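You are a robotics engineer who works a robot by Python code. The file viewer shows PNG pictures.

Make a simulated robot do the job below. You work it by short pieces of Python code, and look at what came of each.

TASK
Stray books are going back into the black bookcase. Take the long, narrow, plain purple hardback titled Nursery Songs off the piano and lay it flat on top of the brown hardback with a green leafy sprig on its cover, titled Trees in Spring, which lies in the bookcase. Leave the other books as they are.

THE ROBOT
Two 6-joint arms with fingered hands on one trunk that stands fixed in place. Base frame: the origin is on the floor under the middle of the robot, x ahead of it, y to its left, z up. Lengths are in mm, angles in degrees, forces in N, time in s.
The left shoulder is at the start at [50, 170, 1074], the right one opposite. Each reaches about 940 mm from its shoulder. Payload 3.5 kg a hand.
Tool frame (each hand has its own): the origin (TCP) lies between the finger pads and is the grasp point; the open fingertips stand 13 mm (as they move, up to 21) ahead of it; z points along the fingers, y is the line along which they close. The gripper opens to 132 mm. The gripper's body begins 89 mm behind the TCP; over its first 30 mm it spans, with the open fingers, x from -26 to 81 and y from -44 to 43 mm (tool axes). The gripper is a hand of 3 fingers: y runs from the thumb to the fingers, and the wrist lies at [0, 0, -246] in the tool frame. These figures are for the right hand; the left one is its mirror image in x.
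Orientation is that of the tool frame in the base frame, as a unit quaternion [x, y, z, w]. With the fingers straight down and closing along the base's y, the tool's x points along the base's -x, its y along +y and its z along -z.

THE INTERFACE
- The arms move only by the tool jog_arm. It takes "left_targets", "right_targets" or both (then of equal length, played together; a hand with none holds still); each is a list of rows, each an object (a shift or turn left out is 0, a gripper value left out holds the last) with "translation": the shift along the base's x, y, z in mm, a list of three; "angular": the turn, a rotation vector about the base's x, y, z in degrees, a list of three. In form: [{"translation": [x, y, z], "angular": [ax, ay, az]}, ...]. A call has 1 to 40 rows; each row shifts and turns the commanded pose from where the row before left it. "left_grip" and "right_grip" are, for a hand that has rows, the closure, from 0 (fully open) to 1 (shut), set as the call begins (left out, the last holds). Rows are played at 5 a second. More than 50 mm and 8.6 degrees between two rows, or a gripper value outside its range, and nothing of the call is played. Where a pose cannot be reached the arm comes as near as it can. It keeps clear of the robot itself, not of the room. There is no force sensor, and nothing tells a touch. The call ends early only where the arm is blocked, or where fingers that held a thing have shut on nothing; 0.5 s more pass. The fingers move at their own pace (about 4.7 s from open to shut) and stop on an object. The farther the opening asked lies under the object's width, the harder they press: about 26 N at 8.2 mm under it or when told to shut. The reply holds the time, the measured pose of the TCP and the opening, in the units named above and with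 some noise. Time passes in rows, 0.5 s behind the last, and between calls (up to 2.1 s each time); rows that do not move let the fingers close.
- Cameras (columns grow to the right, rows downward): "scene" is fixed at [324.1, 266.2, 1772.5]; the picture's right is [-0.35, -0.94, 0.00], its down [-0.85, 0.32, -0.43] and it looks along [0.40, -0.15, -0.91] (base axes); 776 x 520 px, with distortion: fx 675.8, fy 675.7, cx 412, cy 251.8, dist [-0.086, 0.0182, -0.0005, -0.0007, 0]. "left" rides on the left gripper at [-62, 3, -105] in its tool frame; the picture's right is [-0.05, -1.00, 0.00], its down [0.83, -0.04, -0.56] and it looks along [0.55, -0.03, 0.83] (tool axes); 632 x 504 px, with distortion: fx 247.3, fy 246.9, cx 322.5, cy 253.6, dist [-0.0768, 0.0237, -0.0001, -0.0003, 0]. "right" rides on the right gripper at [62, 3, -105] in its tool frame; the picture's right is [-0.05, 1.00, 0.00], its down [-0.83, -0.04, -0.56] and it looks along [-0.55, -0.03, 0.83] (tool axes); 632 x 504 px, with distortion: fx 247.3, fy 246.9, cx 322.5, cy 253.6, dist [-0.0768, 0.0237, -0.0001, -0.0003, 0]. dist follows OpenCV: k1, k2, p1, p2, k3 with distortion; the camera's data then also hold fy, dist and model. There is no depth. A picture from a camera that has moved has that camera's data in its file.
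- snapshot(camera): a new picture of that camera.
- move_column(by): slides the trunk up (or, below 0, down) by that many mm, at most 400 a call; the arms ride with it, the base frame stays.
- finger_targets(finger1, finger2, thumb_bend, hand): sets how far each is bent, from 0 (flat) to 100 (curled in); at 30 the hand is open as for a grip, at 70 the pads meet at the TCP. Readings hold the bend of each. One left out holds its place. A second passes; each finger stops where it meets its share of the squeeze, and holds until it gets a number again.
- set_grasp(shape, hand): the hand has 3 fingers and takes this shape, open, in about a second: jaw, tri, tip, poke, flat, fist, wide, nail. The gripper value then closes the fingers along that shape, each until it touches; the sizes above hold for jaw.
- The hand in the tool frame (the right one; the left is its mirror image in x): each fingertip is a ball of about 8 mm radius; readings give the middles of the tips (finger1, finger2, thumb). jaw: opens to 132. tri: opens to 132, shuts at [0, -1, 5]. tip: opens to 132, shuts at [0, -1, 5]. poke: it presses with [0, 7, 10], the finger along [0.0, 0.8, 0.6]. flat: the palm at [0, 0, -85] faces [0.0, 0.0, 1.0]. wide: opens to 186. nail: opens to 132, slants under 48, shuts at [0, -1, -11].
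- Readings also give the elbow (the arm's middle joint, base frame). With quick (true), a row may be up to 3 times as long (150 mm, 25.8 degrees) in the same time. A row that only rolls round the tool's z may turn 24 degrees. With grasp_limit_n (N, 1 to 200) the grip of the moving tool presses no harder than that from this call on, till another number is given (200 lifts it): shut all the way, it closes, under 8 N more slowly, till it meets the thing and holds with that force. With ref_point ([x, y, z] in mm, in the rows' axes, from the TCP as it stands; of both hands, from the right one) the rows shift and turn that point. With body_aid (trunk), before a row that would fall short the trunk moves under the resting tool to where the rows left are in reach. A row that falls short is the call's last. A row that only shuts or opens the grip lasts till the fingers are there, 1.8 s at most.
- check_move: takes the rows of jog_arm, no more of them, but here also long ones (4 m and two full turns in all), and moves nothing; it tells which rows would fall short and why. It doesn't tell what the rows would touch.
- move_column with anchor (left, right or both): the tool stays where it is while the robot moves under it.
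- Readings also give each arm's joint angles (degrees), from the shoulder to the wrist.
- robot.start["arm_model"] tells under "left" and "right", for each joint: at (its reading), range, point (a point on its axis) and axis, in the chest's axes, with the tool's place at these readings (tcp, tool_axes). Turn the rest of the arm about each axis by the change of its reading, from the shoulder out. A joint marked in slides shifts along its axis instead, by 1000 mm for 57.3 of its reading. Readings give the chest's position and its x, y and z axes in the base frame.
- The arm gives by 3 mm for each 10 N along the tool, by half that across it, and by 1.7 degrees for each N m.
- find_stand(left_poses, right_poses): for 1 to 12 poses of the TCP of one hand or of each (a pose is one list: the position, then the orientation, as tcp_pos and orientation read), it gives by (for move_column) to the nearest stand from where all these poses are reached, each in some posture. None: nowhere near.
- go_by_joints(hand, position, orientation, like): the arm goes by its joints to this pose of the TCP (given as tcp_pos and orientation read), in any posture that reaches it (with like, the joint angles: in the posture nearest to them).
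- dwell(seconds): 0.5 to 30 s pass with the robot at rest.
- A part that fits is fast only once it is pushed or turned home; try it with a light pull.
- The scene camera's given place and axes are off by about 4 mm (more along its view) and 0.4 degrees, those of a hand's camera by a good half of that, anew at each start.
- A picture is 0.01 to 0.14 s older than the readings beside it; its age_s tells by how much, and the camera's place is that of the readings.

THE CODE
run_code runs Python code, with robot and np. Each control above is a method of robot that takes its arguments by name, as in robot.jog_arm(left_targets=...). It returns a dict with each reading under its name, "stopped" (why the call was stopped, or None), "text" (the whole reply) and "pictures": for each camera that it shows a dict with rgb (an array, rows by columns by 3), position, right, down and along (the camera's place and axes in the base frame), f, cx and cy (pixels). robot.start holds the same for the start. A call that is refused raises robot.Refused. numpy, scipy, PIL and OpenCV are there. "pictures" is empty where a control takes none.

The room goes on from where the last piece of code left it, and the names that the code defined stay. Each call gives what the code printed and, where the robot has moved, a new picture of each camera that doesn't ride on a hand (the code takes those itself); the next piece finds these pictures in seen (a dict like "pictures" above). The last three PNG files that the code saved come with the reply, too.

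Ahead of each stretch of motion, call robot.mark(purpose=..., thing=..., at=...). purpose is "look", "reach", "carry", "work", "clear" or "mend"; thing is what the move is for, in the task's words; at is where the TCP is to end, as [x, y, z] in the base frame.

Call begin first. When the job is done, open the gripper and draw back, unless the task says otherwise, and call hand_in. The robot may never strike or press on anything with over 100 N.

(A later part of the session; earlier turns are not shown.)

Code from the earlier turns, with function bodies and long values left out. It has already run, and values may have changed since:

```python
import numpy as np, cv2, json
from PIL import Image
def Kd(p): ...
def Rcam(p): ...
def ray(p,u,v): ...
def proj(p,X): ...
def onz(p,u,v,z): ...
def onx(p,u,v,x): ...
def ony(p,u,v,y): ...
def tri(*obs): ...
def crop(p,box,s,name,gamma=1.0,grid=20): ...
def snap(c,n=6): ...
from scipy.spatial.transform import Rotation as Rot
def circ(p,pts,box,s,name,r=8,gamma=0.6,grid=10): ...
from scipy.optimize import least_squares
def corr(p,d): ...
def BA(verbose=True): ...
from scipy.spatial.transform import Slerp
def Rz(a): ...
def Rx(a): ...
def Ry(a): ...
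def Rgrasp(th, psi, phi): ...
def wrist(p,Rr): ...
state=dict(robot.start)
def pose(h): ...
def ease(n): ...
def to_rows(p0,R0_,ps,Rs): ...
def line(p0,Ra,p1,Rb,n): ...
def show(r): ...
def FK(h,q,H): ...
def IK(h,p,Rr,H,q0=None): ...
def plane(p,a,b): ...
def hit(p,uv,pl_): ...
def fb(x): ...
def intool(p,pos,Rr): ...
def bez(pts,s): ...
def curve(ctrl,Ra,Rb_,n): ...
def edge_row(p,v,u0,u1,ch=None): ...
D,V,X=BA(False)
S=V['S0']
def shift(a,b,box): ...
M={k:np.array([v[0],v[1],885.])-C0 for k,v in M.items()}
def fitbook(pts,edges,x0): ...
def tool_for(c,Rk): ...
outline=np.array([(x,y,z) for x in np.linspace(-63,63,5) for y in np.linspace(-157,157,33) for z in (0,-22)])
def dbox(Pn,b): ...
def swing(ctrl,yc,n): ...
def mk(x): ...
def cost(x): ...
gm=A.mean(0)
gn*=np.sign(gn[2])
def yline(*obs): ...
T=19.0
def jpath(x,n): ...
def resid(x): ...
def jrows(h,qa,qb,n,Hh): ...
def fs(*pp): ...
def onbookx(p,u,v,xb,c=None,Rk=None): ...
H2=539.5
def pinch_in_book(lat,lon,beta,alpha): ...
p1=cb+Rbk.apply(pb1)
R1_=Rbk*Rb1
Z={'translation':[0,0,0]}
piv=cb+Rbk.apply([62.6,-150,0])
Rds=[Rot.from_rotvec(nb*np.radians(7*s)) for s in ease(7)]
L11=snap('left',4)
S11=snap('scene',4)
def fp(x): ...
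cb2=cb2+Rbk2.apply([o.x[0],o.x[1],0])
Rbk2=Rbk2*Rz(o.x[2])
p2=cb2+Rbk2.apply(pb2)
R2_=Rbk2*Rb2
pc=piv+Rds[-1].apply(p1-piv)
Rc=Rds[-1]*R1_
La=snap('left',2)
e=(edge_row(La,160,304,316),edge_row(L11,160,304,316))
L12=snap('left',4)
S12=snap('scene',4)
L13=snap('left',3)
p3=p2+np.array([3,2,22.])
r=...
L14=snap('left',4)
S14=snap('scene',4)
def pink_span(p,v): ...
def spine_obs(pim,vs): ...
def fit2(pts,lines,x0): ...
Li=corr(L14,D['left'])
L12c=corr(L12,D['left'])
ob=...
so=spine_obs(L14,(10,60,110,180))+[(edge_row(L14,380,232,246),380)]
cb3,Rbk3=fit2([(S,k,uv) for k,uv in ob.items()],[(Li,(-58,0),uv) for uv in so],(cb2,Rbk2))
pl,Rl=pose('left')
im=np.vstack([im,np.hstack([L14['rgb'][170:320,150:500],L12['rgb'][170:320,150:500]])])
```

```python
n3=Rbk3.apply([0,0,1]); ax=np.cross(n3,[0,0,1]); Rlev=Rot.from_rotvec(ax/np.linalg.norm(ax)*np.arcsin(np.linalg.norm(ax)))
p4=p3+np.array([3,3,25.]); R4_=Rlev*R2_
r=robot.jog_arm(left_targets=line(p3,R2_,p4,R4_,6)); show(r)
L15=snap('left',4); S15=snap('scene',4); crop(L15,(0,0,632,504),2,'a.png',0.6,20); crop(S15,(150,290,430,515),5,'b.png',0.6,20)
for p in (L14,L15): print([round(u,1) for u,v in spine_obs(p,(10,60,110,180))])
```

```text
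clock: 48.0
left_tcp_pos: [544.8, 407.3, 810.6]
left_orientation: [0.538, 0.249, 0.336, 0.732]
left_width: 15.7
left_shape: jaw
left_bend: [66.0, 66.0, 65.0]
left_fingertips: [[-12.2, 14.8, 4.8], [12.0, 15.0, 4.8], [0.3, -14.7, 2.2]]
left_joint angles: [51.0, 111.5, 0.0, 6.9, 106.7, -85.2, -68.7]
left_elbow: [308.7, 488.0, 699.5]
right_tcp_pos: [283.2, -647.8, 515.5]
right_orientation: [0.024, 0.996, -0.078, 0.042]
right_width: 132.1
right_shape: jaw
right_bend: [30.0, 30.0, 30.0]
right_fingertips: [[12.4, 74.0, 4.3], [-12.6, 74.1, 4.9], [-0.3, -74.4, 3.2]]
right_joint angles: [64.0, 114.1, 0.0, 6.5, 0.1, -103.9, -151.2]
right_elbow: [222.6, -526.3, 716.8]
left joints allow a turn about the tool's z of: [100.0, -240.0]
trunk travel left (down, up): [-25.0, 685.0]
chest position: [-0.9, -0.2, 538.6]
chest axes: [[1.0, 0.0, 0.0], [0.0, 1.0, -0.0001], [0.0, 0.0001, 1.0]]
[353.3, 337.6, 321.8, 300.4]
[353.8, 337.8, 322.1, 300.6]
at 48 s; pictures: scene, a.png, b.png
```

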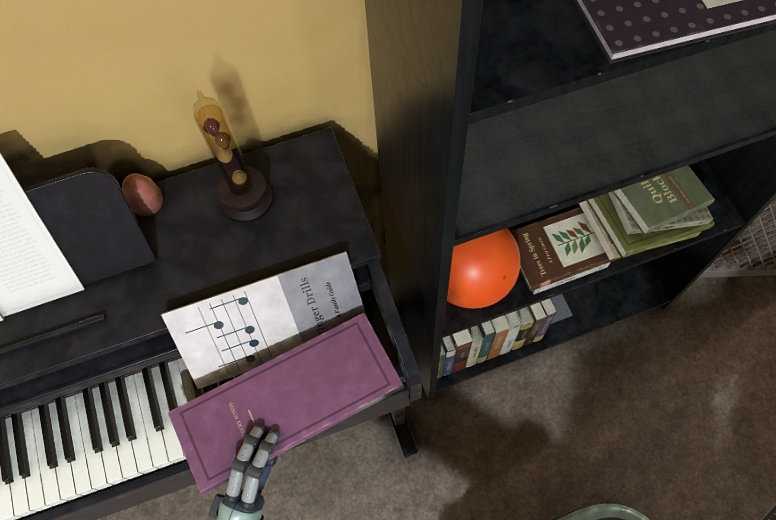

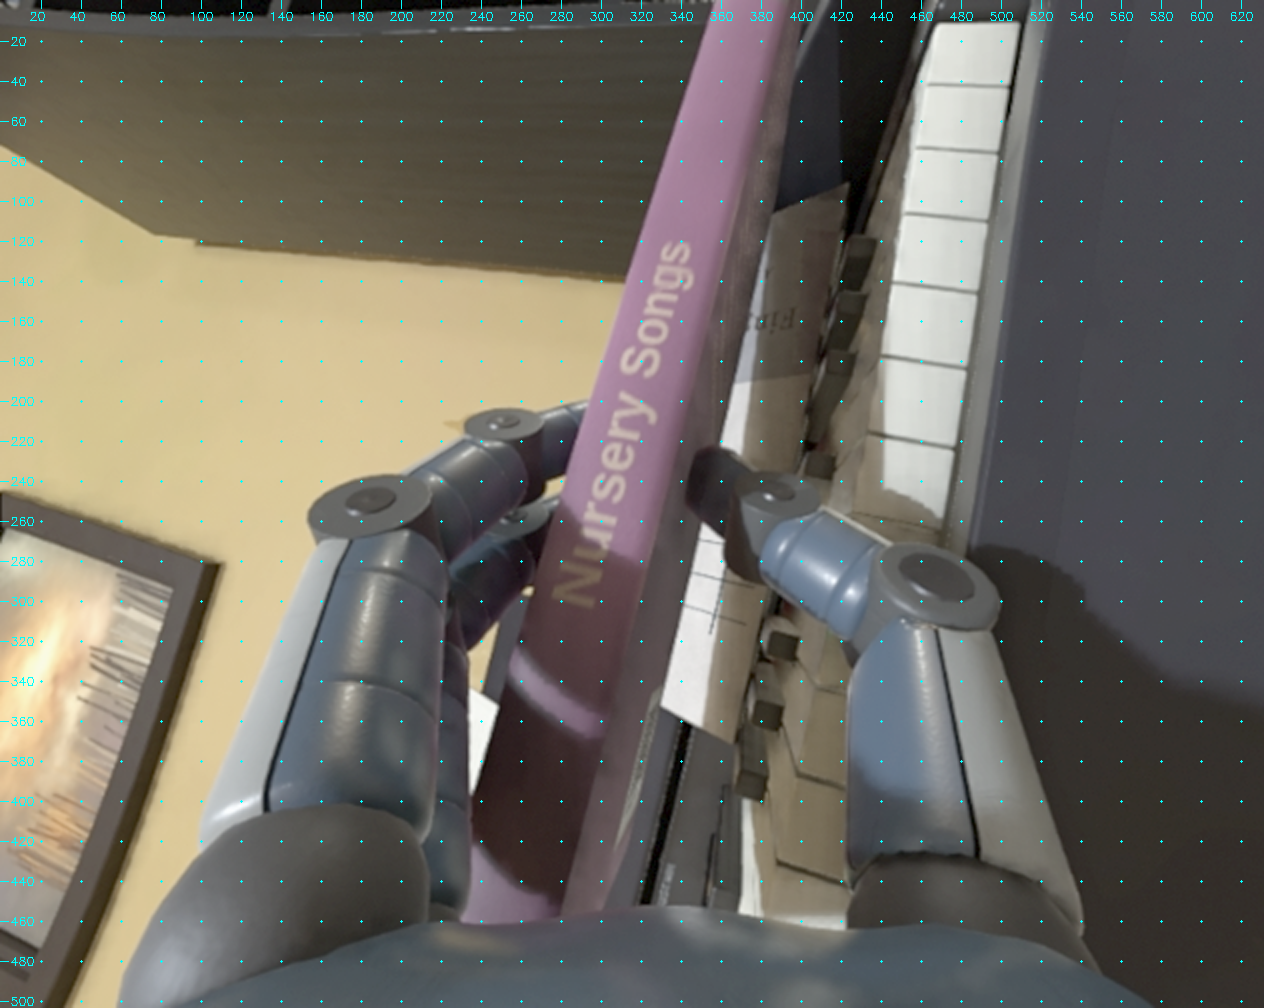

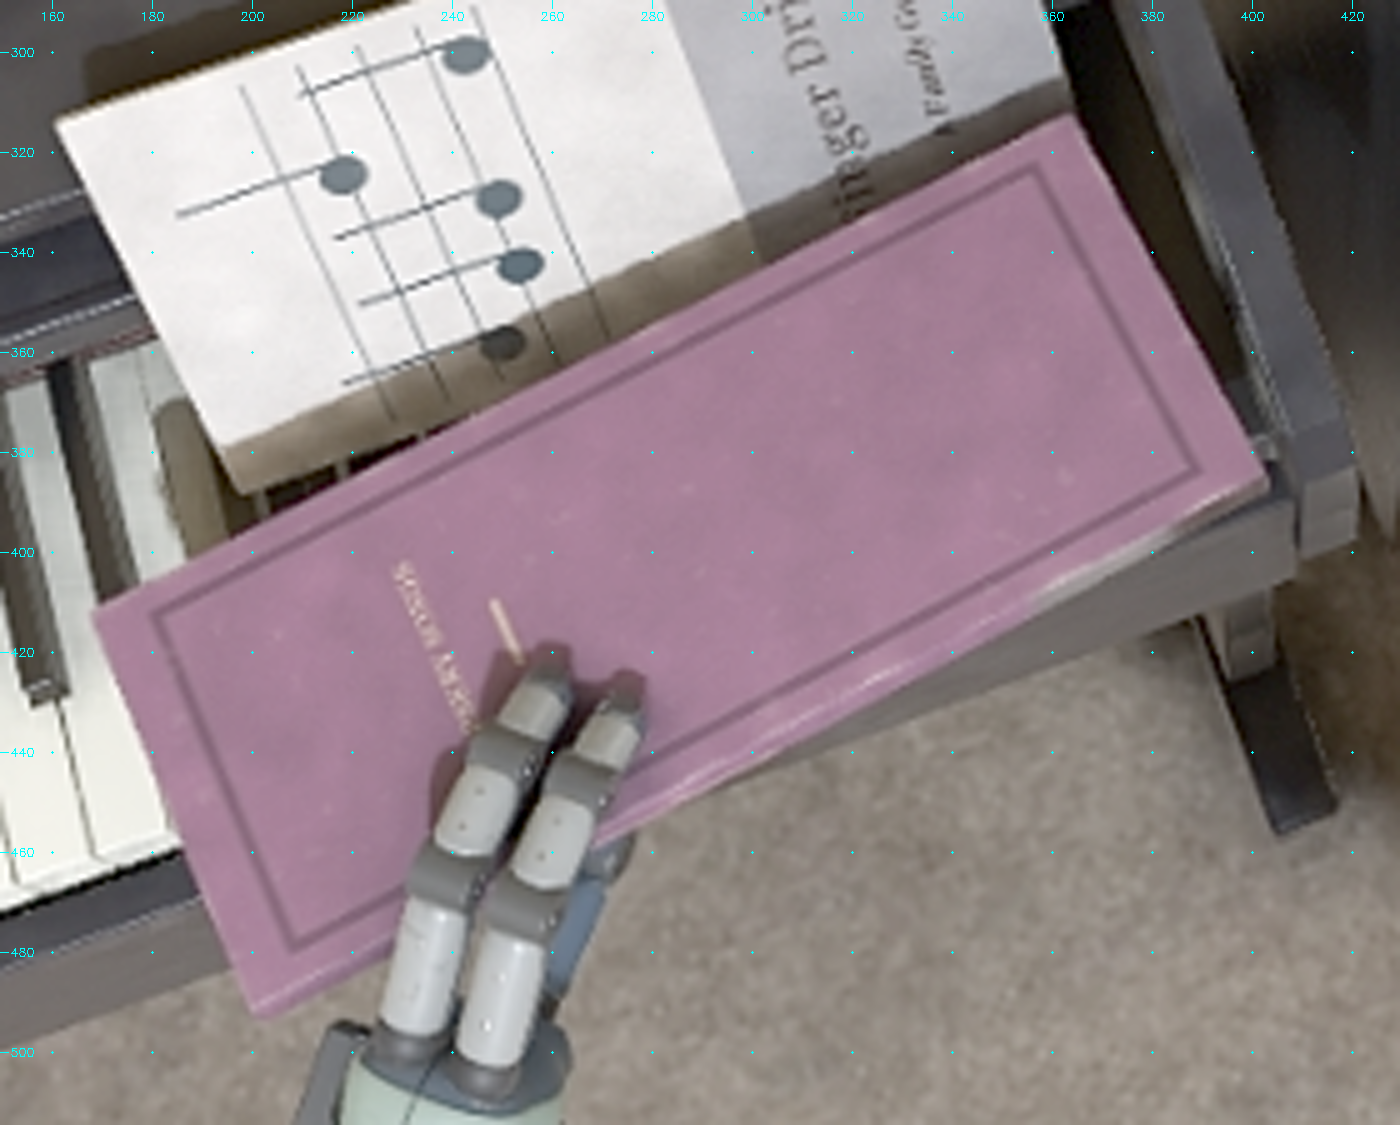

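```python
Lj=corr(L15,D['left']); pl,Rl=pose('left')
ob={'bar1':(248,409.5),'fBL':(180.5,412.3),'cBL':(167.7,411.5),'fBR':(356.3,322.7),'fFR':(388.4,383.2),'fFL':(208.3,478.7)}
so=spine_obs(L15,(10,60,110,180))+[(edge_row(L15,380,232,246),380)]
cb4,Rbk4=fit2([(S,k,uv) for k,uv in ob.items()],[(Lj,(-58,0),uv) for uv in so],(cb3+[3,3,25],Rlev*Rbk3))
print(cb4,np.degrees(Rbk4.as_rotvec()))
bt=Rl.inv().apply(cb4-pl); Rbt=Rl.inv()*Rbk4
BALL=np.array([763,-13,620.])
hp=np.array([(0,-23,4),(0,-15,12),(12,23,4),(-12,23,4),(-12,15,13),(-81,20,-89),(-81,-20,-89),(-81,0,-119),(22,55,-45),(-22,55,-45),(0,-56,-45),(0,0,-246)])
B2={'side':((672,81,0),(960,103,1900)),'shelf':((672,-600,930),(960,81,956)),'keys':((552,168,600),(975,1500,772)),'stackA':((670,-530,530),(880,-268,626)),'stackB':((685,-530,530),(880,-312,668)),'brown':((680,-310,530),(813,-105,582))}
def clear(c,Rk):
    p,Rr=tool_for(c,Rk); Pn=np.r_[c+Rk.apply(outline),p+Rr.apply(hp)]
    d={k:dbox(Pn,b) for k,b in B2.items()}
    d['ball']=np.linalg.norm(Pn-BALL,axis=1).min()-90
    d['cheek']=np.maximum.reduce([(Pn[:,2]-(782+0.44*(Pn[:,0]-560)))*0.91,552-Pn[:,0],168-Pn[:,1],Pn[:,1]-194]).min()
    d['booklet']=np.maximum.reduce([(Pn-gm)@gn,215-Pn[:,1]]).min()
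    return p,Rr,d,np.linalg.norm(wrist(p,Rr)-[49.8,169.8,H2])
cEnd=np.array([672,-180,680.]); slq=Slerp([0,1],Rot.concatenate([Rbk4,Rz(90)]))
def carry(x,ss):
    ctrl=[cb4,x[0:3],x[3:6],x[6:9],cEnd]; yc=[[0],[x[9]/200],[x[10]/200],[x[11]/200],[1]]
    out=[]
    for s in ss:
        w=bez(yc,s)[0]; Rk=Rot.from_rotvec((Rz(90)*Rbk4.inv()).as_rotvec()*w)*Rbk4; c=bez(ctrl,s); out.append((c,Rk)+clear(c,Rk))
    return out
x0=np.array([570,330,900,565,0,930,600,-190,830,-10,-20,120.])
sg=np.linspace(0.04,1,33)
def res2(x):
    o=carry(x,sg); r=[]
    for s,(c,Rk,p,Rr,d,w) in zip(sg,o):
        r+=[max(0,32-d['side']),max(0,35-d['shelf']),max(0,30-d['ball']),max(0,25-d['stackA']),max(0,25-d['stackB']),max(0,min(25,20+40*s)-d['cheek']),max(0,15-d['booklet']),2*max(0,432-w),2*max(0,w-690)]
    C=np.array([a[0] for a in o]); r+=list(0.25*np.diff(C,axis=0).ravel())+[0.5*np.degrees((b[1]*a[1].inv()).magnitude()) for a,b in zip(o[:-1],o[1:])]
    return r
o=least_squares(res2,x0,max_nfev=25,x_scale=50); xo=o.x; print(xo.round(0))
sd=np.linspace(0,1,121); od=carry(xo,sd); q=np.array(state['left_joint angles']); Q=[]
for a in od: q=IK('left',a[2],a[3],H2-0.7,q); Q.append(q)
Q=np.array(Q); Cc=np.array([a[0] for a in od])
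ds=np.sqrt((np.diff(Cc,axis=0)**2).sum(1)+(2.0*np.abs(np.diff(Q,axis=0)).max(1))**2); cs=np.r_[0,np.cumsum(ds)]/ds.sum()
ss=np.interp(ease(40),cs,sd); oc=carry(xo,ss)
print(list(oc[0][4]))
for s,a in zip(ss,oc): print(a[0].round(0),round(a[1].as_euler('zyx',degrees=True)[0]),round(a[5]),[round(v) for v in a[4].values()],Q[int(round(s*120))].round(0))
rows=to_rows(pl,Rl,[a[2] for a in oc],[a[3] for a in oc])
print(max(np.linalg.norm(r['translation']) for r in rows),max(np.linalg.norm(r['angular']) for r in rows))
print(robot.check_move(left_targets=rows)['text'])
```

```text
res [ 0.4 -0.2  0.  -0.2 -0.4  0.6  0.2  0.   0.5 -0.3 -0.8  0.2  0.8  0.1 -0.7 -1.8  1.2]
[580.27589725 367.57044832 822.28696784] [-0.36709562  0.28124943  7.80947037]
[ 495.  358.  987.  534. -235.  871.  693. -122.  944.  108. -181.   64.]
['side', 'shelf', 'keys', 'stackA', 'stackB', 'brown', 'ball', 'cheek', 'booklet']
[579. 367. 825.] 9 536 [119, 175, 21, 516, 548, 394, 224, 16, 13] [ 51. 112.   0.   6. 106. -84. -68.]
[574. 366. 834.] 11 526 [120, 171, 30, 518, 549, 399, 230, 17, 18] [ 51. 113.   0.   6. 106. -83. -68.]
[567. 360. 848.] 14 510 [118, 161, 46, 518, 547, 404, 238, 21, 26] [ 52. 116.   0.   5. 104. -79. -66.]
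[558. 345. 865.] 16 491 [108, 144, 59, 511, 539, 405, 242, 18, 38] [ 51. 119.  -0.   4. 102. -76. -63.]
[550. 323. 879.] 17 474 [90, 121, 72, 499, 524, 400, 241, 30, 50] [ 50. 122.   0.   3. 100. -73. -60.]
[545. 297. 890.] 17 463 [65, 96, 81, 485, 507, 391, 235, 42, 61] [ 48. 125.   0.   3.  99. -72. -58.]
[542. 270. 897.] 16 454 [42, 69, 87, 468, 488, 380, 228, 51, 73] [ 46. 127.  -0.   2.  97. -71. -56.]
[541. 242. 903.] 14 448 [32, 48, 90, 449, 467, 368, 222, 59, 84] [ 43. 128.   0.   2.  96. -69. -54.]
[540. 215. 907.] 13 442 [37, 43, 91, 429, 445, 355, 217, 66, 93] [ 40. 130.  -0.   1.  95. -68. -53.]
[541. 187. 909.] 11 439 [46, 45, 91, 409, 422, 344, 214, 72, 101] [ 37. 131.  -0.   1.  94. -67. -52.]
[543. 159. 911.] 9 436 [53, 47, 90, 388, 398, 334, 212, 75, 105] [ 33. 131.   0.   1.  92. -66. -52.]
[545. 132. 912.] 7 434 [57, 49, 87, 367, 374, 325, 213, 75, 107] [ 29. 132.   0.   1.  91. -64. -51.]
[548. 104. 912.] 5 433 [58, 49, 84, 348, 352, 319, 215, 73, 107] [ 25. 132.  -0.   1.  89. -62. -51.]
[553.  77. 911.] 4 432 [56, 49, 85, 330, 330, 314, 214, 70, 105] [ 20. 132.  -0.   1.  87. -60. -51.]
[558.  51. 910.] 3 432 [53, 47, 93, 313, 309, 311, 212, 66, 101] [ 16. 131.   0.   1.  85. -58. -51.]
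[564.  24. 908.] 2 432 [48, 44, 107, 297, 289, 308, 208, 69, 95] [ 11. 131.   0.   1.  82. -54. -51.]
[571.  -2. 905.] 2 433 [41, 40, 111, 283, 270, 305, 203, 64, 89] [  7. 130.  -0.   1.  79. -51. -51.]
[579. -27. 902.] 3 433 [36, 35, 112, 270, 252, 300, 196, 58, 82] [  2. 130.  -0.   1.  75. -46. -51.]
[588. -52. 897.] 5 432 [31, 34, 117, 258, 235, 294, 189, 58, 105] [ -3. 129.   0.   1.  70. -41. -50.]
[598. -74. 891.] 7 432 [30, 38, 124, 248, 221, 282, 181, 78, 125] [ -8. 128.  -0.   1.  64. -36. -47.]
[608. -92. 884.] 11 431 [32, 45, 130, 239, 208, 268, 173, 94, 141] [-13. 127.   0.   1.  55. -30. -43.]
[ 616. -105.  878.] 14 432 [38, 51, 134, 231, 198, 256, 167, 106, 153] [-18. 126.  -0.   1.  41. -23. -33.]
[ 622. -114.  873.] 17 432 [45, 57, 138, 225, 190, 248, 162, 114, 161] [-21. 125.  -0.   1.  31. -20. -26.]
[ 626. -120.  868.] 20 434 [51, 61, 140, 221, 184, 241, 158, 119, 166] [-24. 124.  -0.   1.  17. -18. -15.]
[ 630. -125.  864.] 22 435 [56, 65, 142, 217, 179, 236, 154, 124, 171] [-26. 123.  -0.   1.   0. -16.   0.]
[ 633. -129.  860.] 24 437 [61, 69, 144, 213, 174, 232, 151, 128, 175] [-28. 123.  -0.   1. -10. -16.   9.]
[ 636. -132.  857.] 26 439 [65, 73, 146, 209, 169, 227, 148, 132, 179] [-30. 122.  -0.   1. -30. -16.  26.]
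[ 639. -136.  852.] 28 442 [71, 77, 148, 205, 165, 223, 144, 136, 183] [-32. 121.   0.   1. -39. -17.  34.]
[ 643. -140.  847.] 31 447 [78, 82, 150, 200, 159, 217, 140, 141, 188] [-34. 120.   0.   2. -55. -20.  48.]
[ 648. -144.  840.] 35 454 [87, 90, 154, 192, 151, 209, 134, 147, 194] [-37. 118.  -0.   2. -67. -24.  58.]
[ 654. -149.  829.] 40 467 [101, 101, 160, 181, 139, 198, 126, 157, 204] [-40. 116.  -0.   3. -80. -31.  67.]
[ 660. -154.  812.] 48 489 [120, 117, 172, 165, 123, 181, 113, 171, 218] [-44. 113.   0.   4. -90. -41.  75.]
[ 666. -159.  794.] 56 516 [139, 135, 187, 146, 105, 163, 99, 187, 234] [-47. 109.   0.   5. -97. -52.  78.]
[ 670. -163.  774.] 64 547 [156, 154, 204, 126, 87, 144, 83, 204, 251] [ -50.  106.    0.    7. -101.  -62.   81.]
[ 673. -166.  752.] 71 579 [171, 173, 224, 105, 72, 124, 67, 224, 271] [ -51.  103.   -0.    9. -104.  -70.   82.]
[ 674. -170.  729.] 78 612 [182, 194, 245, 81, 61, 105, 50, 244, 291] [ -52.  100.   -0.   11. -106.  -80.   83.]
[ 674. -174.  708.] 84 639 [190, 211, 263, 62, 60, 89, 36, 262, 309] [ -53.   97.    0.   13. -107.  -86.   83.]
[ 673. -177.  693.] 87 658 [195, 224, 276, 49, 64, 80, 27, 275, 322] [ -53.   96.    0.   14. -107.  -91.   84.]
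[ 672. -179.  683.] 89 668 [197, 232, 283, 43, 64, 74, 22, 282, 329] [ -53.   95.   -0.   14. -108.  -93.   84.]
[ 672. -180.  680.] 90 672 [198, 234, 285, 41, 63, 72, 21, 285, 332] [ -53.   95.   -0.   14. -108.  -93.   84.]
28.685599297613585 7.839076102822392
every row is in reach
left fingertips at the last pose, as now bent (base frame): [[636.0, -219.0, 684.0], [620.0, -201.0, 684.0], [633.0, -205.0, 655.0]]
at 48 s; pictures: scene
```

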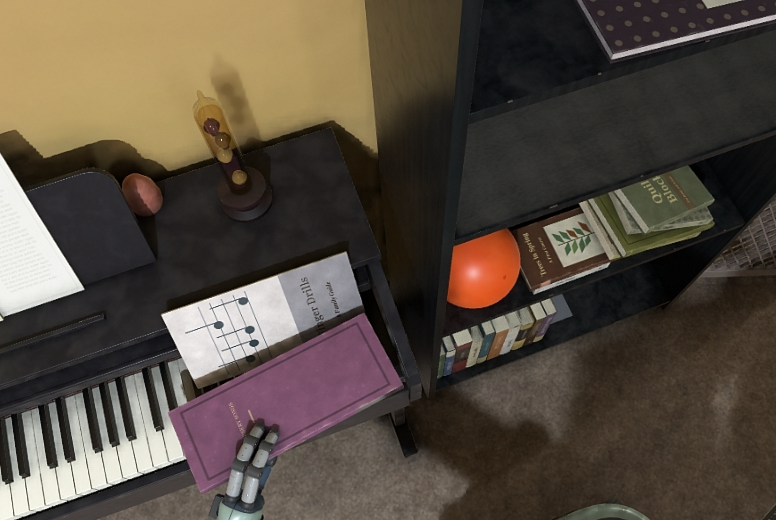

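```python
def res3(x):
    r=res2(x); o=carry(x,np.linspace(0.6,0.92,14))
    for c,Rk,p,Rr,d,w in o:
        a=wrist(p,Rr)-[49.8,169.8,H2]; r.append(2*max(0,21-np.degrees(np.arccos(a@Rr.apply([0,0,1])/np.linalg.norm(a)))))
    return r+[1.0*x[9],0.3*min(0,x[10]+40)]
o=least_squares(res3,np.array([500,350,985,534,-200,890,680,-130,950,0,-40,20.]),max_nfev=25,x_scale=50); xo=o.x; print(xo.round(0))
od=carry(xo,sd); q=np.array(state['left_joint angles']); Q=[]
for a in od: q=IK('left',a[2],a[3],H2-0.7,q); Q.append(q)
Q=np.array(Q); Cc=np.array([a[0] for a in od]); dyaw=np.array([np.degrees((b[1]*a[1].inv()).magnitude()) for a,b in zip(od[:-1],od[1:])])
ds=np.sqrt((np.diff(Cc,axis=0)**2).sum(1)+(2.0*np.abs(np.diff(Q,axis=0)).max(1))**2+(2.5*dyaw)**2); cs=np.r_[0,np.cumsum(ds)]/ds.sum()
ss=np.interp(ease(40),cs,sd); oc=carry(xo,ss)
print(list(oc[0][4]))
for s,a in zip(ss,oc): print(a[0].round(0),round(a[1].as_euler('zyx',degrees=True)[0]),round(a[5]),[round(v) for v in a[4].values()],Q[int(round(s*120))].round(0)[[1,4,5]])
rows=to_rows(pl,Rl,[a[2] for a in oc],[a[3] for a in oc])
print(max(np.linalg.norm(r['translation']) for r in rows),max(np.linalg.norm(r['angular']) for r in rows))
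print(robot.check_move(left_targets=rows)['text'])
pT,RT=tool_for((709,-180,600.5),Rz(90)); print(IK('left',pT,RT,H2,q).round(1))
```

```text
[ 428.   56. 1099.  677.  -29.  679.  576. -165. 1103.   -1.  -46.  -20.]
['side', 'shelf', 'keys', 'stackA', 'stackB', 'brown', 'ball', 'cheek', 'booklet']
[579. 365. 825.] 8 538 [115, 173, 20, 514, 545, 391, 221, 15, 14] [111. 107. -85.]
[575. 357. 831.] 8 533 [108, 163, 27, 510, 540, 389, 221, 11, 21] [113. 106. -84.]
[569. 344. 842.] 8 525 [96, 146, 38, 502, 531, 386, 221, 3, 33] [114. 106. -84.]
[561. 325. 857.] 8 514 [79, 124, 47, 492, 518, 381, 221, 15, 48] [117. 106. -83.]
[553. 301. 873.] 7 502 [62, 99, 59, 479, 503, 376, 222, 33, 65] [120. 105. -81.]
[546. 277. 887.] 7 490 [51, 78, 71, 465, 486, 371, 224, 49, 80] [123. 104. -79.]
[540. 251. 899.] 7 480 [52, 64, 83, 450, 469, 366, 226, 63, 94] [125. 102. -77.]
[535. 224. 909.] 6 470 [58, 61, 92, 435, 450, 360, 228, 75, 106] [127. 101. -75.]
[533. 196. 916.] 6 461 [65, 63, 98, 417, 430, 354, 230, 83, 115] [129.  99. -73.]
[532. 168. 920.] 5 454 [69, 64, 100, 399, 409, 347, 230, 86, 120] [131.  96. -71.]
[535. 139. 922.] 4 447 [70, 64, 99, 380, 386, 339, 230, 86, 121] [132.  94. -68.]
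[539. 111. 921.] 3 441 [68, 62, 95, 360, 363, 331, 229, 84, 120] [132.  92. -66.]
[545.  84. 918.] 3 437 [64, 58, 91, 340, 340, 323, 224, 78, 114] [132.  89. -63.]
[552.  57. 913.] 2 434 [57, 53, 94, 320, 317, 316, 218, 71, 106] [132.  86. -59.]
[561.  31. 909.] 2 433 [50, 47, 103, 301, 294, 309, 210, 70, 97] [131.  84. -56.]
[571.   5. 904.] 2 432 [42, 41, 109, 284, 273, 303, 202, 62, 88] [130.  80. -52.]
[581. -20. 900.] 3 432 [34, 35, 108, 270, 254, 298, 194, 56, 81] [130.  76. -47.]
[590. -45. 897.] 5 432 [30, 33, 114, 260, 238, 294, 188, 52, 98] [129.  70. -41.]
[599. -67. 894.] 8 432 [31, 35, 122, 253, 227, 287, 184, 71, 118] [129.  61. -35.]
[605. -85. 892.] 11 432 [36, 37, 130, 248, 219, 278, 181, 86, 133] [128.  50. -29.]
[610. -98. 890.] 15 432 [43, 39, 137, 244, 213, 271, 180, 98, 145] [128.  40. -26.]
[ 613. -107.  888.] 18 433 [50, 41, 141, 241, 208, 267, 178, 106, 153] [128.  28. -23.]
[ 616. -114.  886.] 20 434 [58, 44, 145, 239, 203, 263, 177, 113, 160] [127.  11. -20.]
[ 618. -120.  883.] 22 435 [65, 46, 148, 236, 200, 259, 176, 119, 166] [127.  -3. -19.]
[ 620. -126.  880.] 25 437 [72, 49, 151, 233, 196, 256, 174, 125, 172] [126. -18. -19.]
[ 622. -131.  877.] 27 440 [79, 52, 154, 230, 191, 253, 172, 130, 177] [125. -33. -21.]
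[ 624. -136.  873.] 30 444 [88, 57, 157, 225, 185, 249, 169, 136, 183] [124. -47. -23.]
[ 626. -142.  867.] 34 450 [99, 63, 161, 219, 179, 243, 166, 144, 191] [123. -58. -26.]
[ 629. -148.  858.] 38 459 [112, 71, 166, 211, 169, 235, 160, 153, 200] [121. -72. -32.]
[ 633. -154.  846.] 44 473 [128, 83, 173, 198, 157, 224, 151, 165, 212] [118. -83. -39.]
[ 637. -161.  830.] 50 492 [144, 100, 183, 182, 140, 209, 139, 179, 226] [115. -90. -46.]
[ 642. -166.  812.] 56 514 [159, 118, 195, 164, 122, 192, 125, 194, 241] [111. -96. -55.]
[ 646. -170.  792.] 62 538 [171, 138, 210, 144, 103, 173, 109, 209, 256] [ 108. -101.  -63.]
[ 651. -173.  771.] 68 563 [181, 158, 225, 124, 85, 153, 91, 224, 271] [ 105. -103.  -69.]
[ 656. -176.  750.] 74 590 [188, 180, 241, 102, 68, 133, 73, 239, 286] [ 103. -105.  -75.]
[ 661. -178.  727.] 79 617 [193, 199, 257, 79, 57, 112, 55, 255, 302] [ 100. -106.  -81.]
[ 666. -179.  707.] 84 641 [196, 215, 270, 60, 57, 95, 39, 268, 315] [  97. -107.  -87.]
[ 669. -180.  692.] 87 658 [197, 225, 279, 48, 62, 83, 29, 277, 324] [  96. -107.  -90.]
[ 671. -180.  683.] 89 668 [198, 232, 284, 42, 65, 75, 23, 283, 330] [  95. -108.  -93.]
[ 672. -180.  680.] 90 672 [198, 234, 285, 41, 63, 72, 21, 285, 332] [  95. -108.  -93.]
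29.016476105963868 6.330359806097278
every row is in reach
left fingertips at the last pose, as now bent (base frame): [[636.0, -219.0, 684.0], [620.0, -201.0, 684.0], [633.0, -205.0, 655.0]]
[ -50.7   88.     0.    15.6 -107.2  -92.7   91. ]
at 48 s; pictures: scene
```

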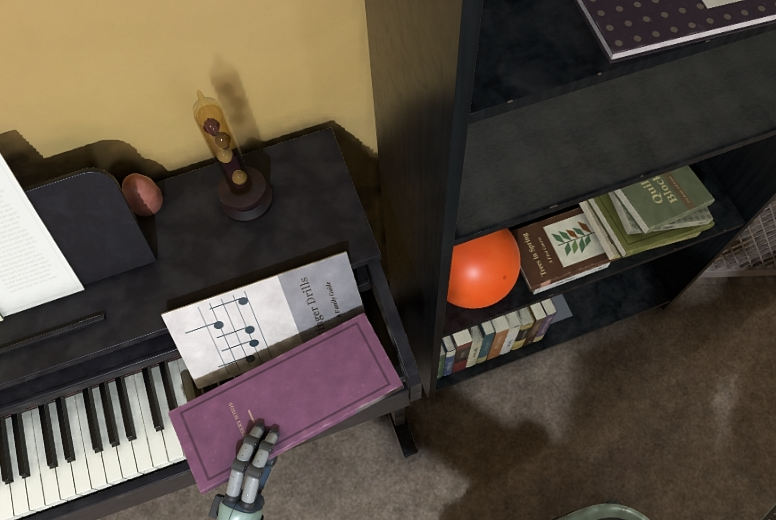

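```python
oc2=[]
for s,a in zip(ss,oc):
    c=a[0]+np.array([0,1,0.2])*24*(s/0.05)*np.exp(1-s/0.05); oc2.append((c,a[1])+clear(c,a[1]))
for a in oc2[:12]: print(a[0].round(0),round(a[5]),[round(v) for v in a[4].values()])
mn=min(min(a[4].values()) for a in oc2[1:]); print('min clearance',mn,'min wrist',min(a[5] for a in oc2))
rows=to_rows(pl,Rl,[a[2] for a in oc2],[a[3] for a in oc2])
c=robot.check_move(left_targets=rows)['text']; print(c)
if 'every row' in c and mn>16:
    robot.mark(purpose='carry',thing='purple hardback Nursery Songs',at=[float(a) for a in pT.round(0)])
    r=robot.jog_arm(left_targets=rows); show(r)
    L16=snap('left',4); S16=snap('scene',4); R16=snap('right',4); crop(L16,(0,0,632,504),2,'a.png',0.6,20); crop(S16,(440,170,720,370),5,'b.png',0.6,20); crop(R16,(0,0,632,504),2,'c.png',0.6,20)
    for p in (L15,L16): print([round(u,1) for u,v in spine_obs(p,(10,60,110,180))])
```

```text
[579. 368. 825.] 540 [118, 174, 21, 517, 548, 393, 224, 17, 15]
[575. 366. 833.] 540 [117, 169, 29, 519, 549, 398, 229, 17, 23]
[569. 361. 846.] 538 [112, 158, 38, 519, 548, 401, 235, 16, 35]
[561. 347. 861.] 531 [101, 140, 47, 514, 541, 401, 238, 19, 51]
[553. 325. 877.] 520 [83, 116, 61, 502, 527, 396, 239, 37, 67]
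[546. 298. 891.] 506 [65, 91, 73, 486, 507, 388, 237, 53, 82]
[540. 268. 902.] 492 [54, 70, 85, 466, 485, 378, 235, 66, 95]
[535. 236. 911.] 478 [57, 60, 93, 446, 462, 369, 234, 77, 107]
[533. 204. 918.] 467 [64, 63, 99, 424, 438, 359, 233, 84, 115]
[532. 173. 921.] 456 [68, 64, 101, 403, 413, 350, 232, 87, 121]
[535. 142. 922.] 448 [70, 64, 100, 382, 389, 340, 231, 87, 122]
[539. 113. 921.] 442 [68, 62, 95, 361, 365, 331, 229, 84, 119]
min clearance 15.592594130872158 min wrist 431.5111214766914
every row is in reach
left fingertips at the last pose, as now bent (base frame): [[636.0, -219.0, 684.0], [620.0, -201.0, 684.0], [633.0, -205.0, 655.0]]
at 48 s; pictures: scene
```

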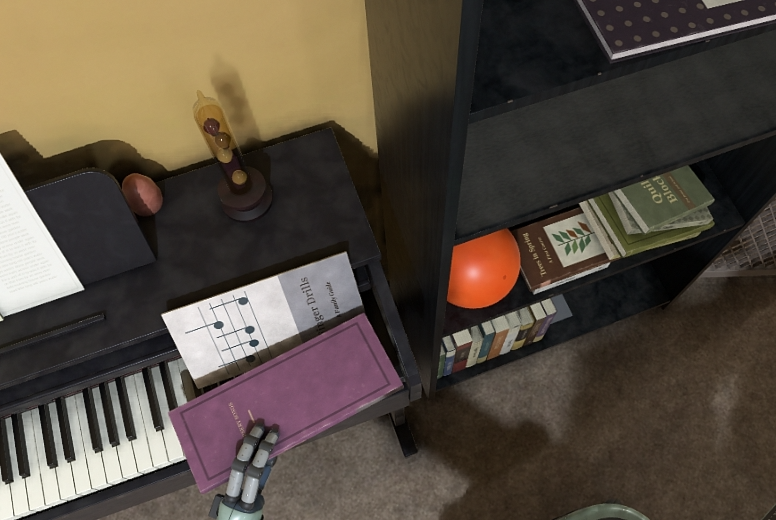

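```python
robot.mark(purpose='carry',thing='purple hardback Nursery Songs',at=[float(a) for a in pT.round(0)])
r=robot.jog_arm(left_targets=rows); show(r)
L16=snap('left',4); S16=snap('scene',4); R16=snap('right',4); crop(L16,(0,0,632,504),2,'a.png',0.6,20); crop(S16,(440,170,720,370),5,'b.png',0.6,20); crop(R16,(0,0,632,504),2,'c.png',0.6,20)
for p in (L15,L16): print([round(u,1) for u,v in spine_obs(p,(10,60,110,180))])
```

```text
clock: 56.9
left_tcp_pos: [628.0, -211.3, 667.6]
left_orientation: [0.247, 0.541, 0.733, 0.33]
left_width: 15.6
left_shape: jaw
left_bend: [66.0, 66.0, 65.0]
left_fingertips: [[-11.4, 13.3, 5.3], [12.0, 15.0, 4.8], [0.3, -15.9, 3.8]]
left_joint angles: [-53.2, 94.8, 0.0, 14.4, -107.3, -92.8, 83.8]
left_elbow: [392.7, -283.1, 588.5]
right_tcp_pos: [282.0, -648.0, 513.1]
right_orientation: [0.024, 0.996, -0.078, 0.042]
right_width: 132.1
right_shape: jaw
right_bend: [30.0, 30.0, 30.0]
right_fingertips: [[12.4, 74.0, 4.3], [-12.6, 74.1, 4.9], [-0.3, -74.4, 3.2]]
right_joint angles: [64.0, 114.1, 0.0, 6.5, 0.1, -103.9, -151.2]
right_elbow: [222.6, -526.3, 716.8]
left joints allow a turn about the tool's z of: [250.0, -80.0]
trunk travel left (down, up): [-25.0, 685.0]
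chest position: [0.1, -1.2, 539.1]
chest axes: [[1.0, 0.0, -0.0001], [0.0, 1.0, 0.0012], [0.0001, -0.0012, 1.0]]
[353.8, 337.8, 322.1, 300.6]
[]
at 57 s; pictures: scene, a.png, b.png, c.png
```

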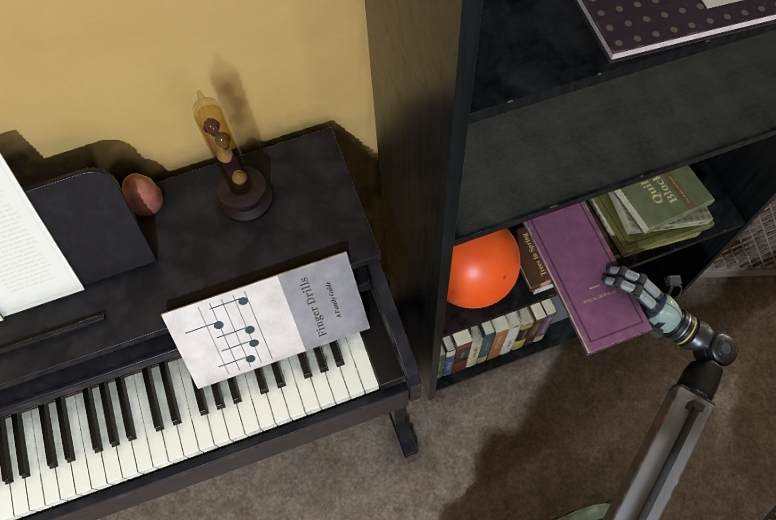

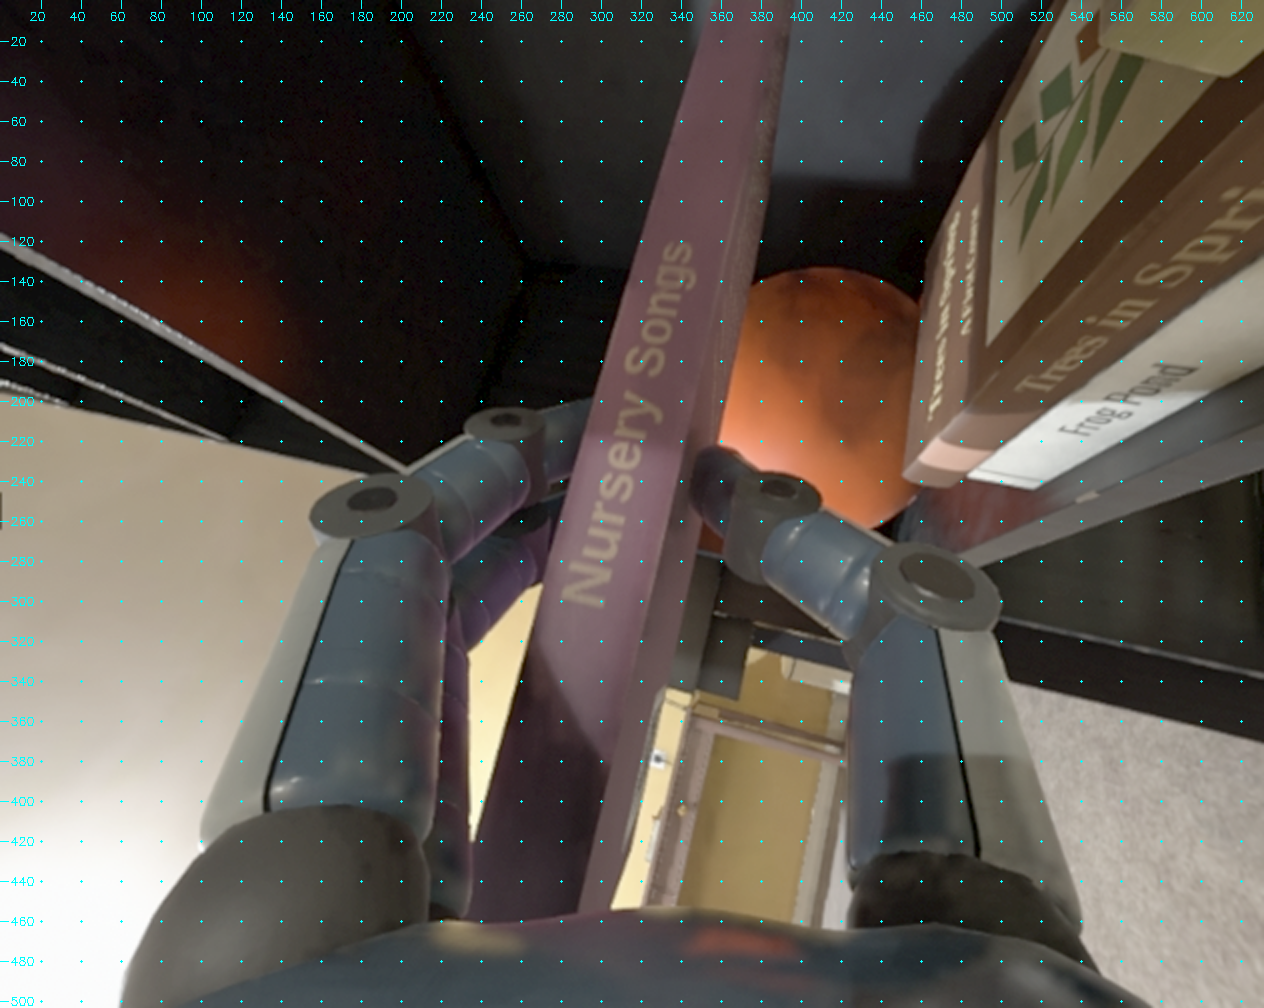

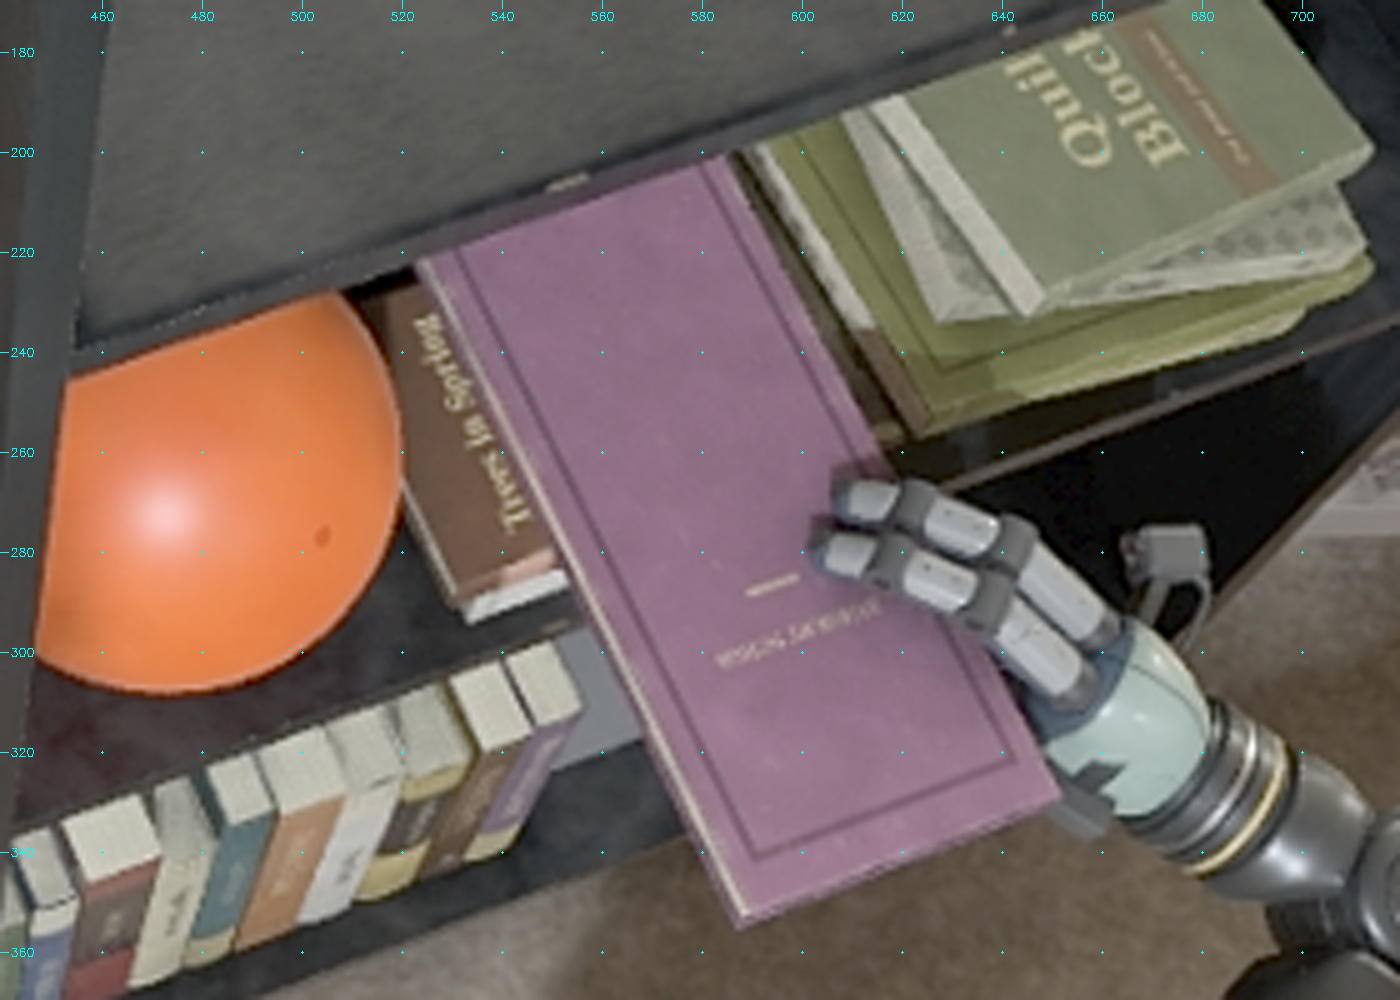

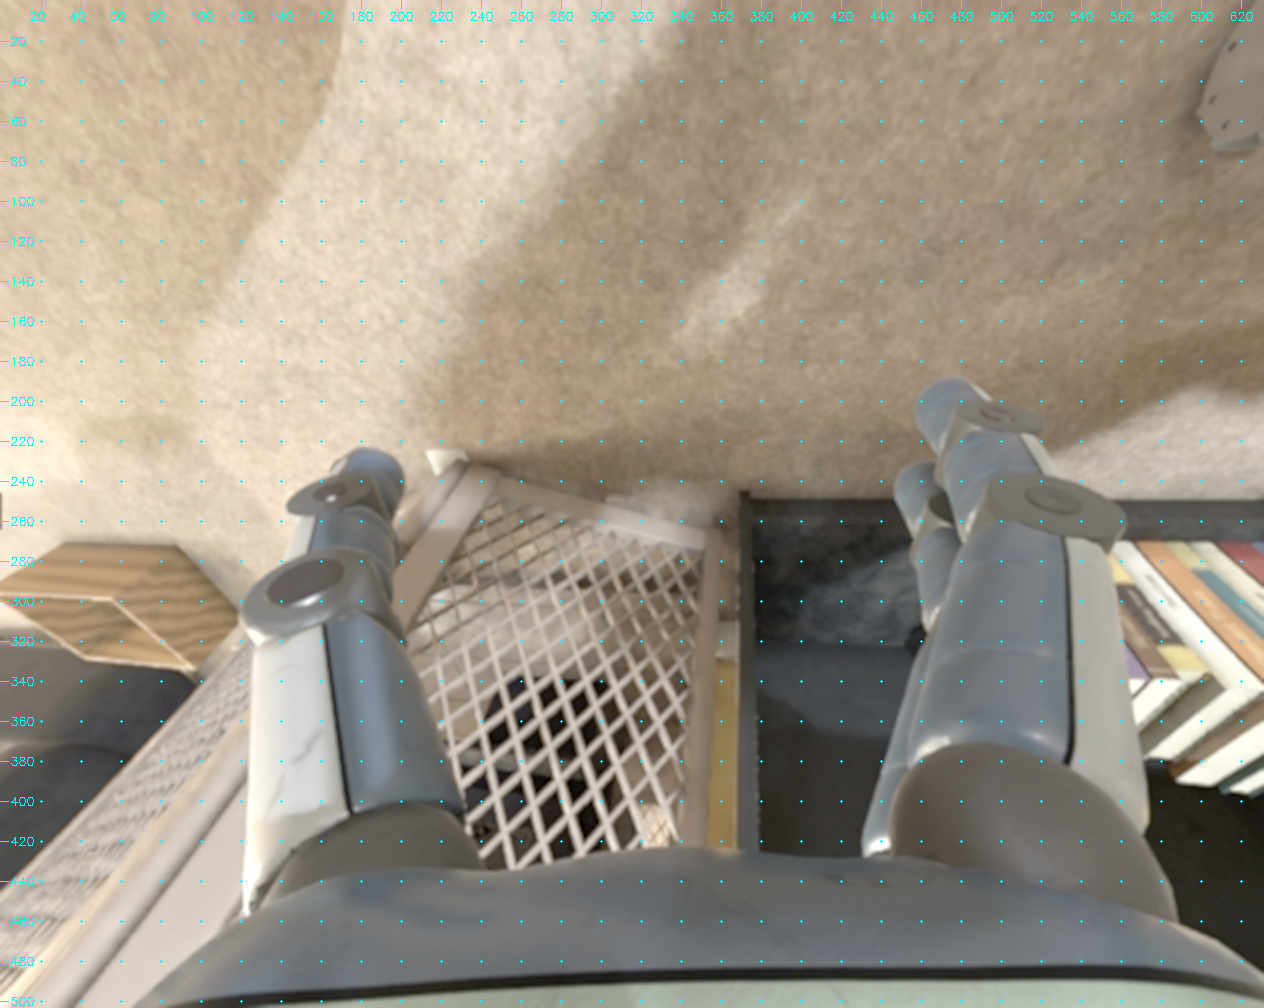

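```python
Lk=corr(L16,D['left']); pl,Rl=pose('left')
so=[(edge_row(L16,v,a-7,a+7),v) for v,a in [(10,351),(60,337),(110,322),(180,302),(350,256),(400,240)]]; print(so)
ob={'bar1':(589,288.3),'bar2':(599.3,284.7),'fBL':(590.8,341),'fFL':(642,321.3),'cBL':(590,352.5),'cFL':(651.3,328)}
cb5,Rbk5=fit2([(S,k,uv) for k,uv in ob.items()],[(Lk,(-58,0),uv) for uv in so],(cEnd,Rz(90)))
print(cb5,np.degrees((Rbk5*Rz(-90)).as_rotvec()))
print('from hand',pl+Rl.apply(bt),np.degrees((Rl*Rbt*Rz(-90)).as_rotvec()))
print('frame lines',[onz(S,*a,680).round(1) for a in [(530,220),(590.8,341),(580,202.5),(642,321.3)]])
print('panel front',tri((S,563.2,267.2),(Lk,493,172)),'panel back',tri((S,542.3,227),(Lk,500,77)),'brown FL',tri((S,531,286),(Lk,450.5,236.5)),'white FL',tri((S,533.3,294.3),(Lk,517,243.5)),'pale',tri((S,609,259.5),(Lk,613,38)))
for v,a in [(80,385),(130,375),(200,361),(400,301)]:
    u=edge_row(L16,v,a-6,a+6) if v<300 else edge_row(L16,v,308,320); print(v,u,onbookx(Lk,u,v,62,cb5,Rbk5).round(1))
crop(L16,(420,0,632,290),4,'a.png',0.6,20)
```

```text
[(346.3989526546108, 10), (337.31718634919736, 60), (322.5195579764727, 110), (301.802815055484, 180), (254.93008511426032, 350), (241.49706122882463, 400)]
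res [ 0.1 -0.3 -0.1 -0.2 -0.4  0.4  0.4 -0.   0.2 -0.2  0.   0.3  4.5 -1.1 -0.7 -0.1  0.2  0.3]
[ 670.97158976 -181.62884768  680.38740672] [ 2.93123898 -1.96939228  0.35590414]
from hand [ 672.44927332 -181.82895617  678.9702004 ] [-0.14725332  0.16984899 -0.31633525]
frame lines [array([ 776.8, -128.7,  680. ]), array([ 531. , -129.1,  680. ]), array([ 777.2, -231.5,  680. ]), array([ 530.5, -228.2,  680. ])]
panel front (array([ 701.4, -181.6,  583. ]), [0.1, 0.1]) panel back (array([ 791.6, -178.1,  581.7]), [3.8, 3.8]) brown FL (array([ 687.2, -106.3,  583.3]), [0.7, 0.7]) white FL (array([ 685.3, -119. ,  534.7]), [0.2, 0.2]) pale (array([ 680.8, -267.9,  593.1]), [0.2, 0.2])
80 386.11888636569324 [  62.  -180.6  -20. ]
130 377.1617650214204 [  62.  -110.6  -20.5]
200 362.74914888805523 [ 62.  -30.1 -19.6]
400 315.90599385189284 [ 62.  140.1 -15.1]
at 57 s; pictures: a.png
```

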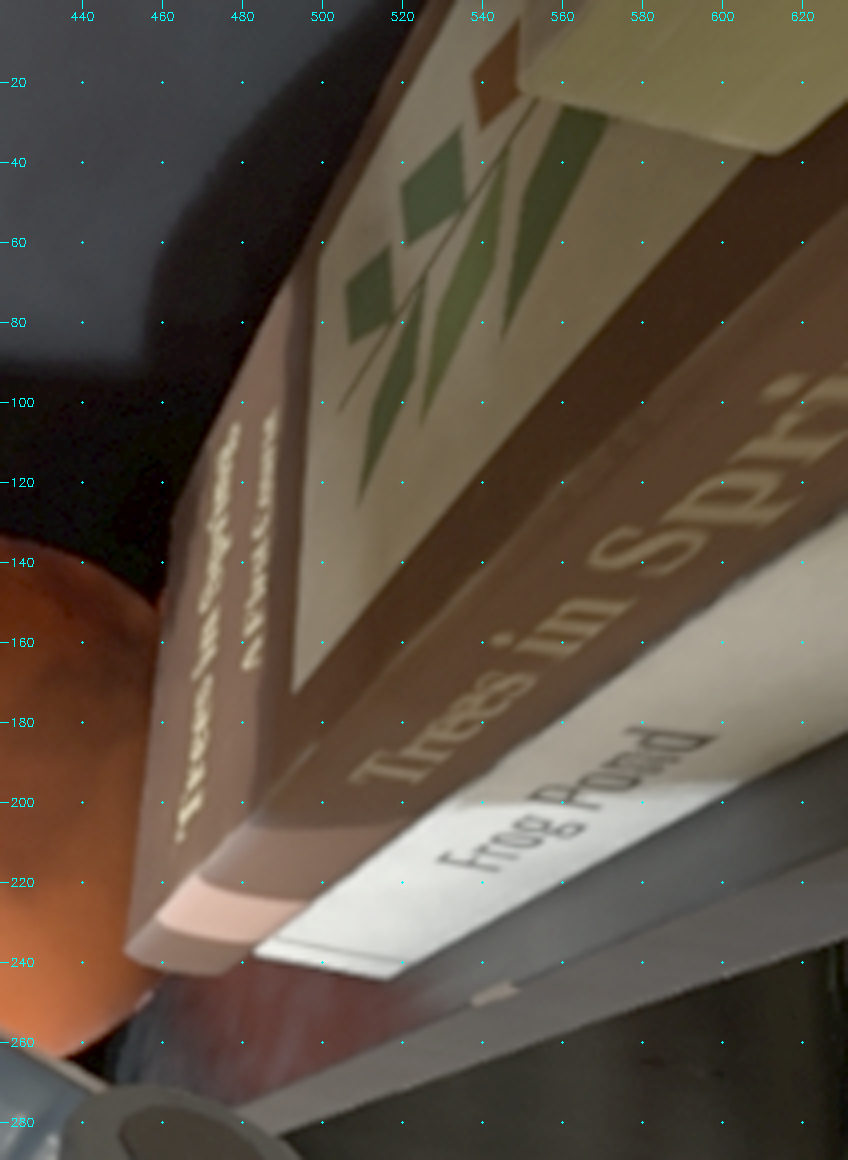

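```python
lines=[(Lk,(-58,0),uv) for uv in so[1:]]+[(Lk,(62,-T),(edge_row(L16,v,a-5,a+5),v)) for v,a in [(40,391),(80,386),(130,377),(170,369),(200,363),(380,322),(420,314)]]
print([l[2] for l in lines])
cb5,Rbk5=fit2([(S,k,uv) for k,uv in ob.items()],lines,(cEnd,Rz(90)))
print(cb5,np.degrees((Rbk5*Rz(-90)).as_rotvec()))
def overlay(pim,pc_,c,Rk,name,box=(200,0,440,460),s=3,gamma=0.5):
    crop(pim,box,s,name,gamma,0); a=np.array(Image.open(name))
    for xe,ze in [(-58,0),(-58,-T),(62,-T)]:
        for u,v in proj(pc_,c+Rk.apply([(xe,y,ze) for y in np.linspace(-156.6,156.6,40)])):
            if abs(u)<1e4 and abs(v)<1e4: cv2.circle(a,(int((u-box[0]+.5)*s),int((v-box[1]+.5)*s)),2,(0,255,0),-1)
    Image.fromarray(a).save(name)
overlay(L16,Lk,cb5,Rbk5,'a.png'); overlay(L15,Lj,cb4,Rbk4,'b.png')
```

```text
[(337.31718634919736, 60), (322.5195579764727, 110), (301.802815055484, 180), (254.93008511426032, 350), (241.49706122882463, 400), (391.2237475997414, 40), (386.11888636569324, 80), (377.1617650214204, 130), (368.7553890300042, 170), (362.74914888805523, 200), (324.40690160059734, 380), (316.15186952824007, 420)]
res [ 0.  -0.2 -0.2 -0.2 -0.4  0.3  0.4 -0.   0.2 -0.3  0.1  0.3 -0.1 -0.   0.3 -0.1 -0.   6.4  0.1 -1.6 -0.6 -0.6  0.8  0.2]
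[ 670.92866891 -181.53761938  680.15781031] [ 2.97805612 -1.70625522  0.32265463]
at 57 s; pictures: a.png, b.png
```

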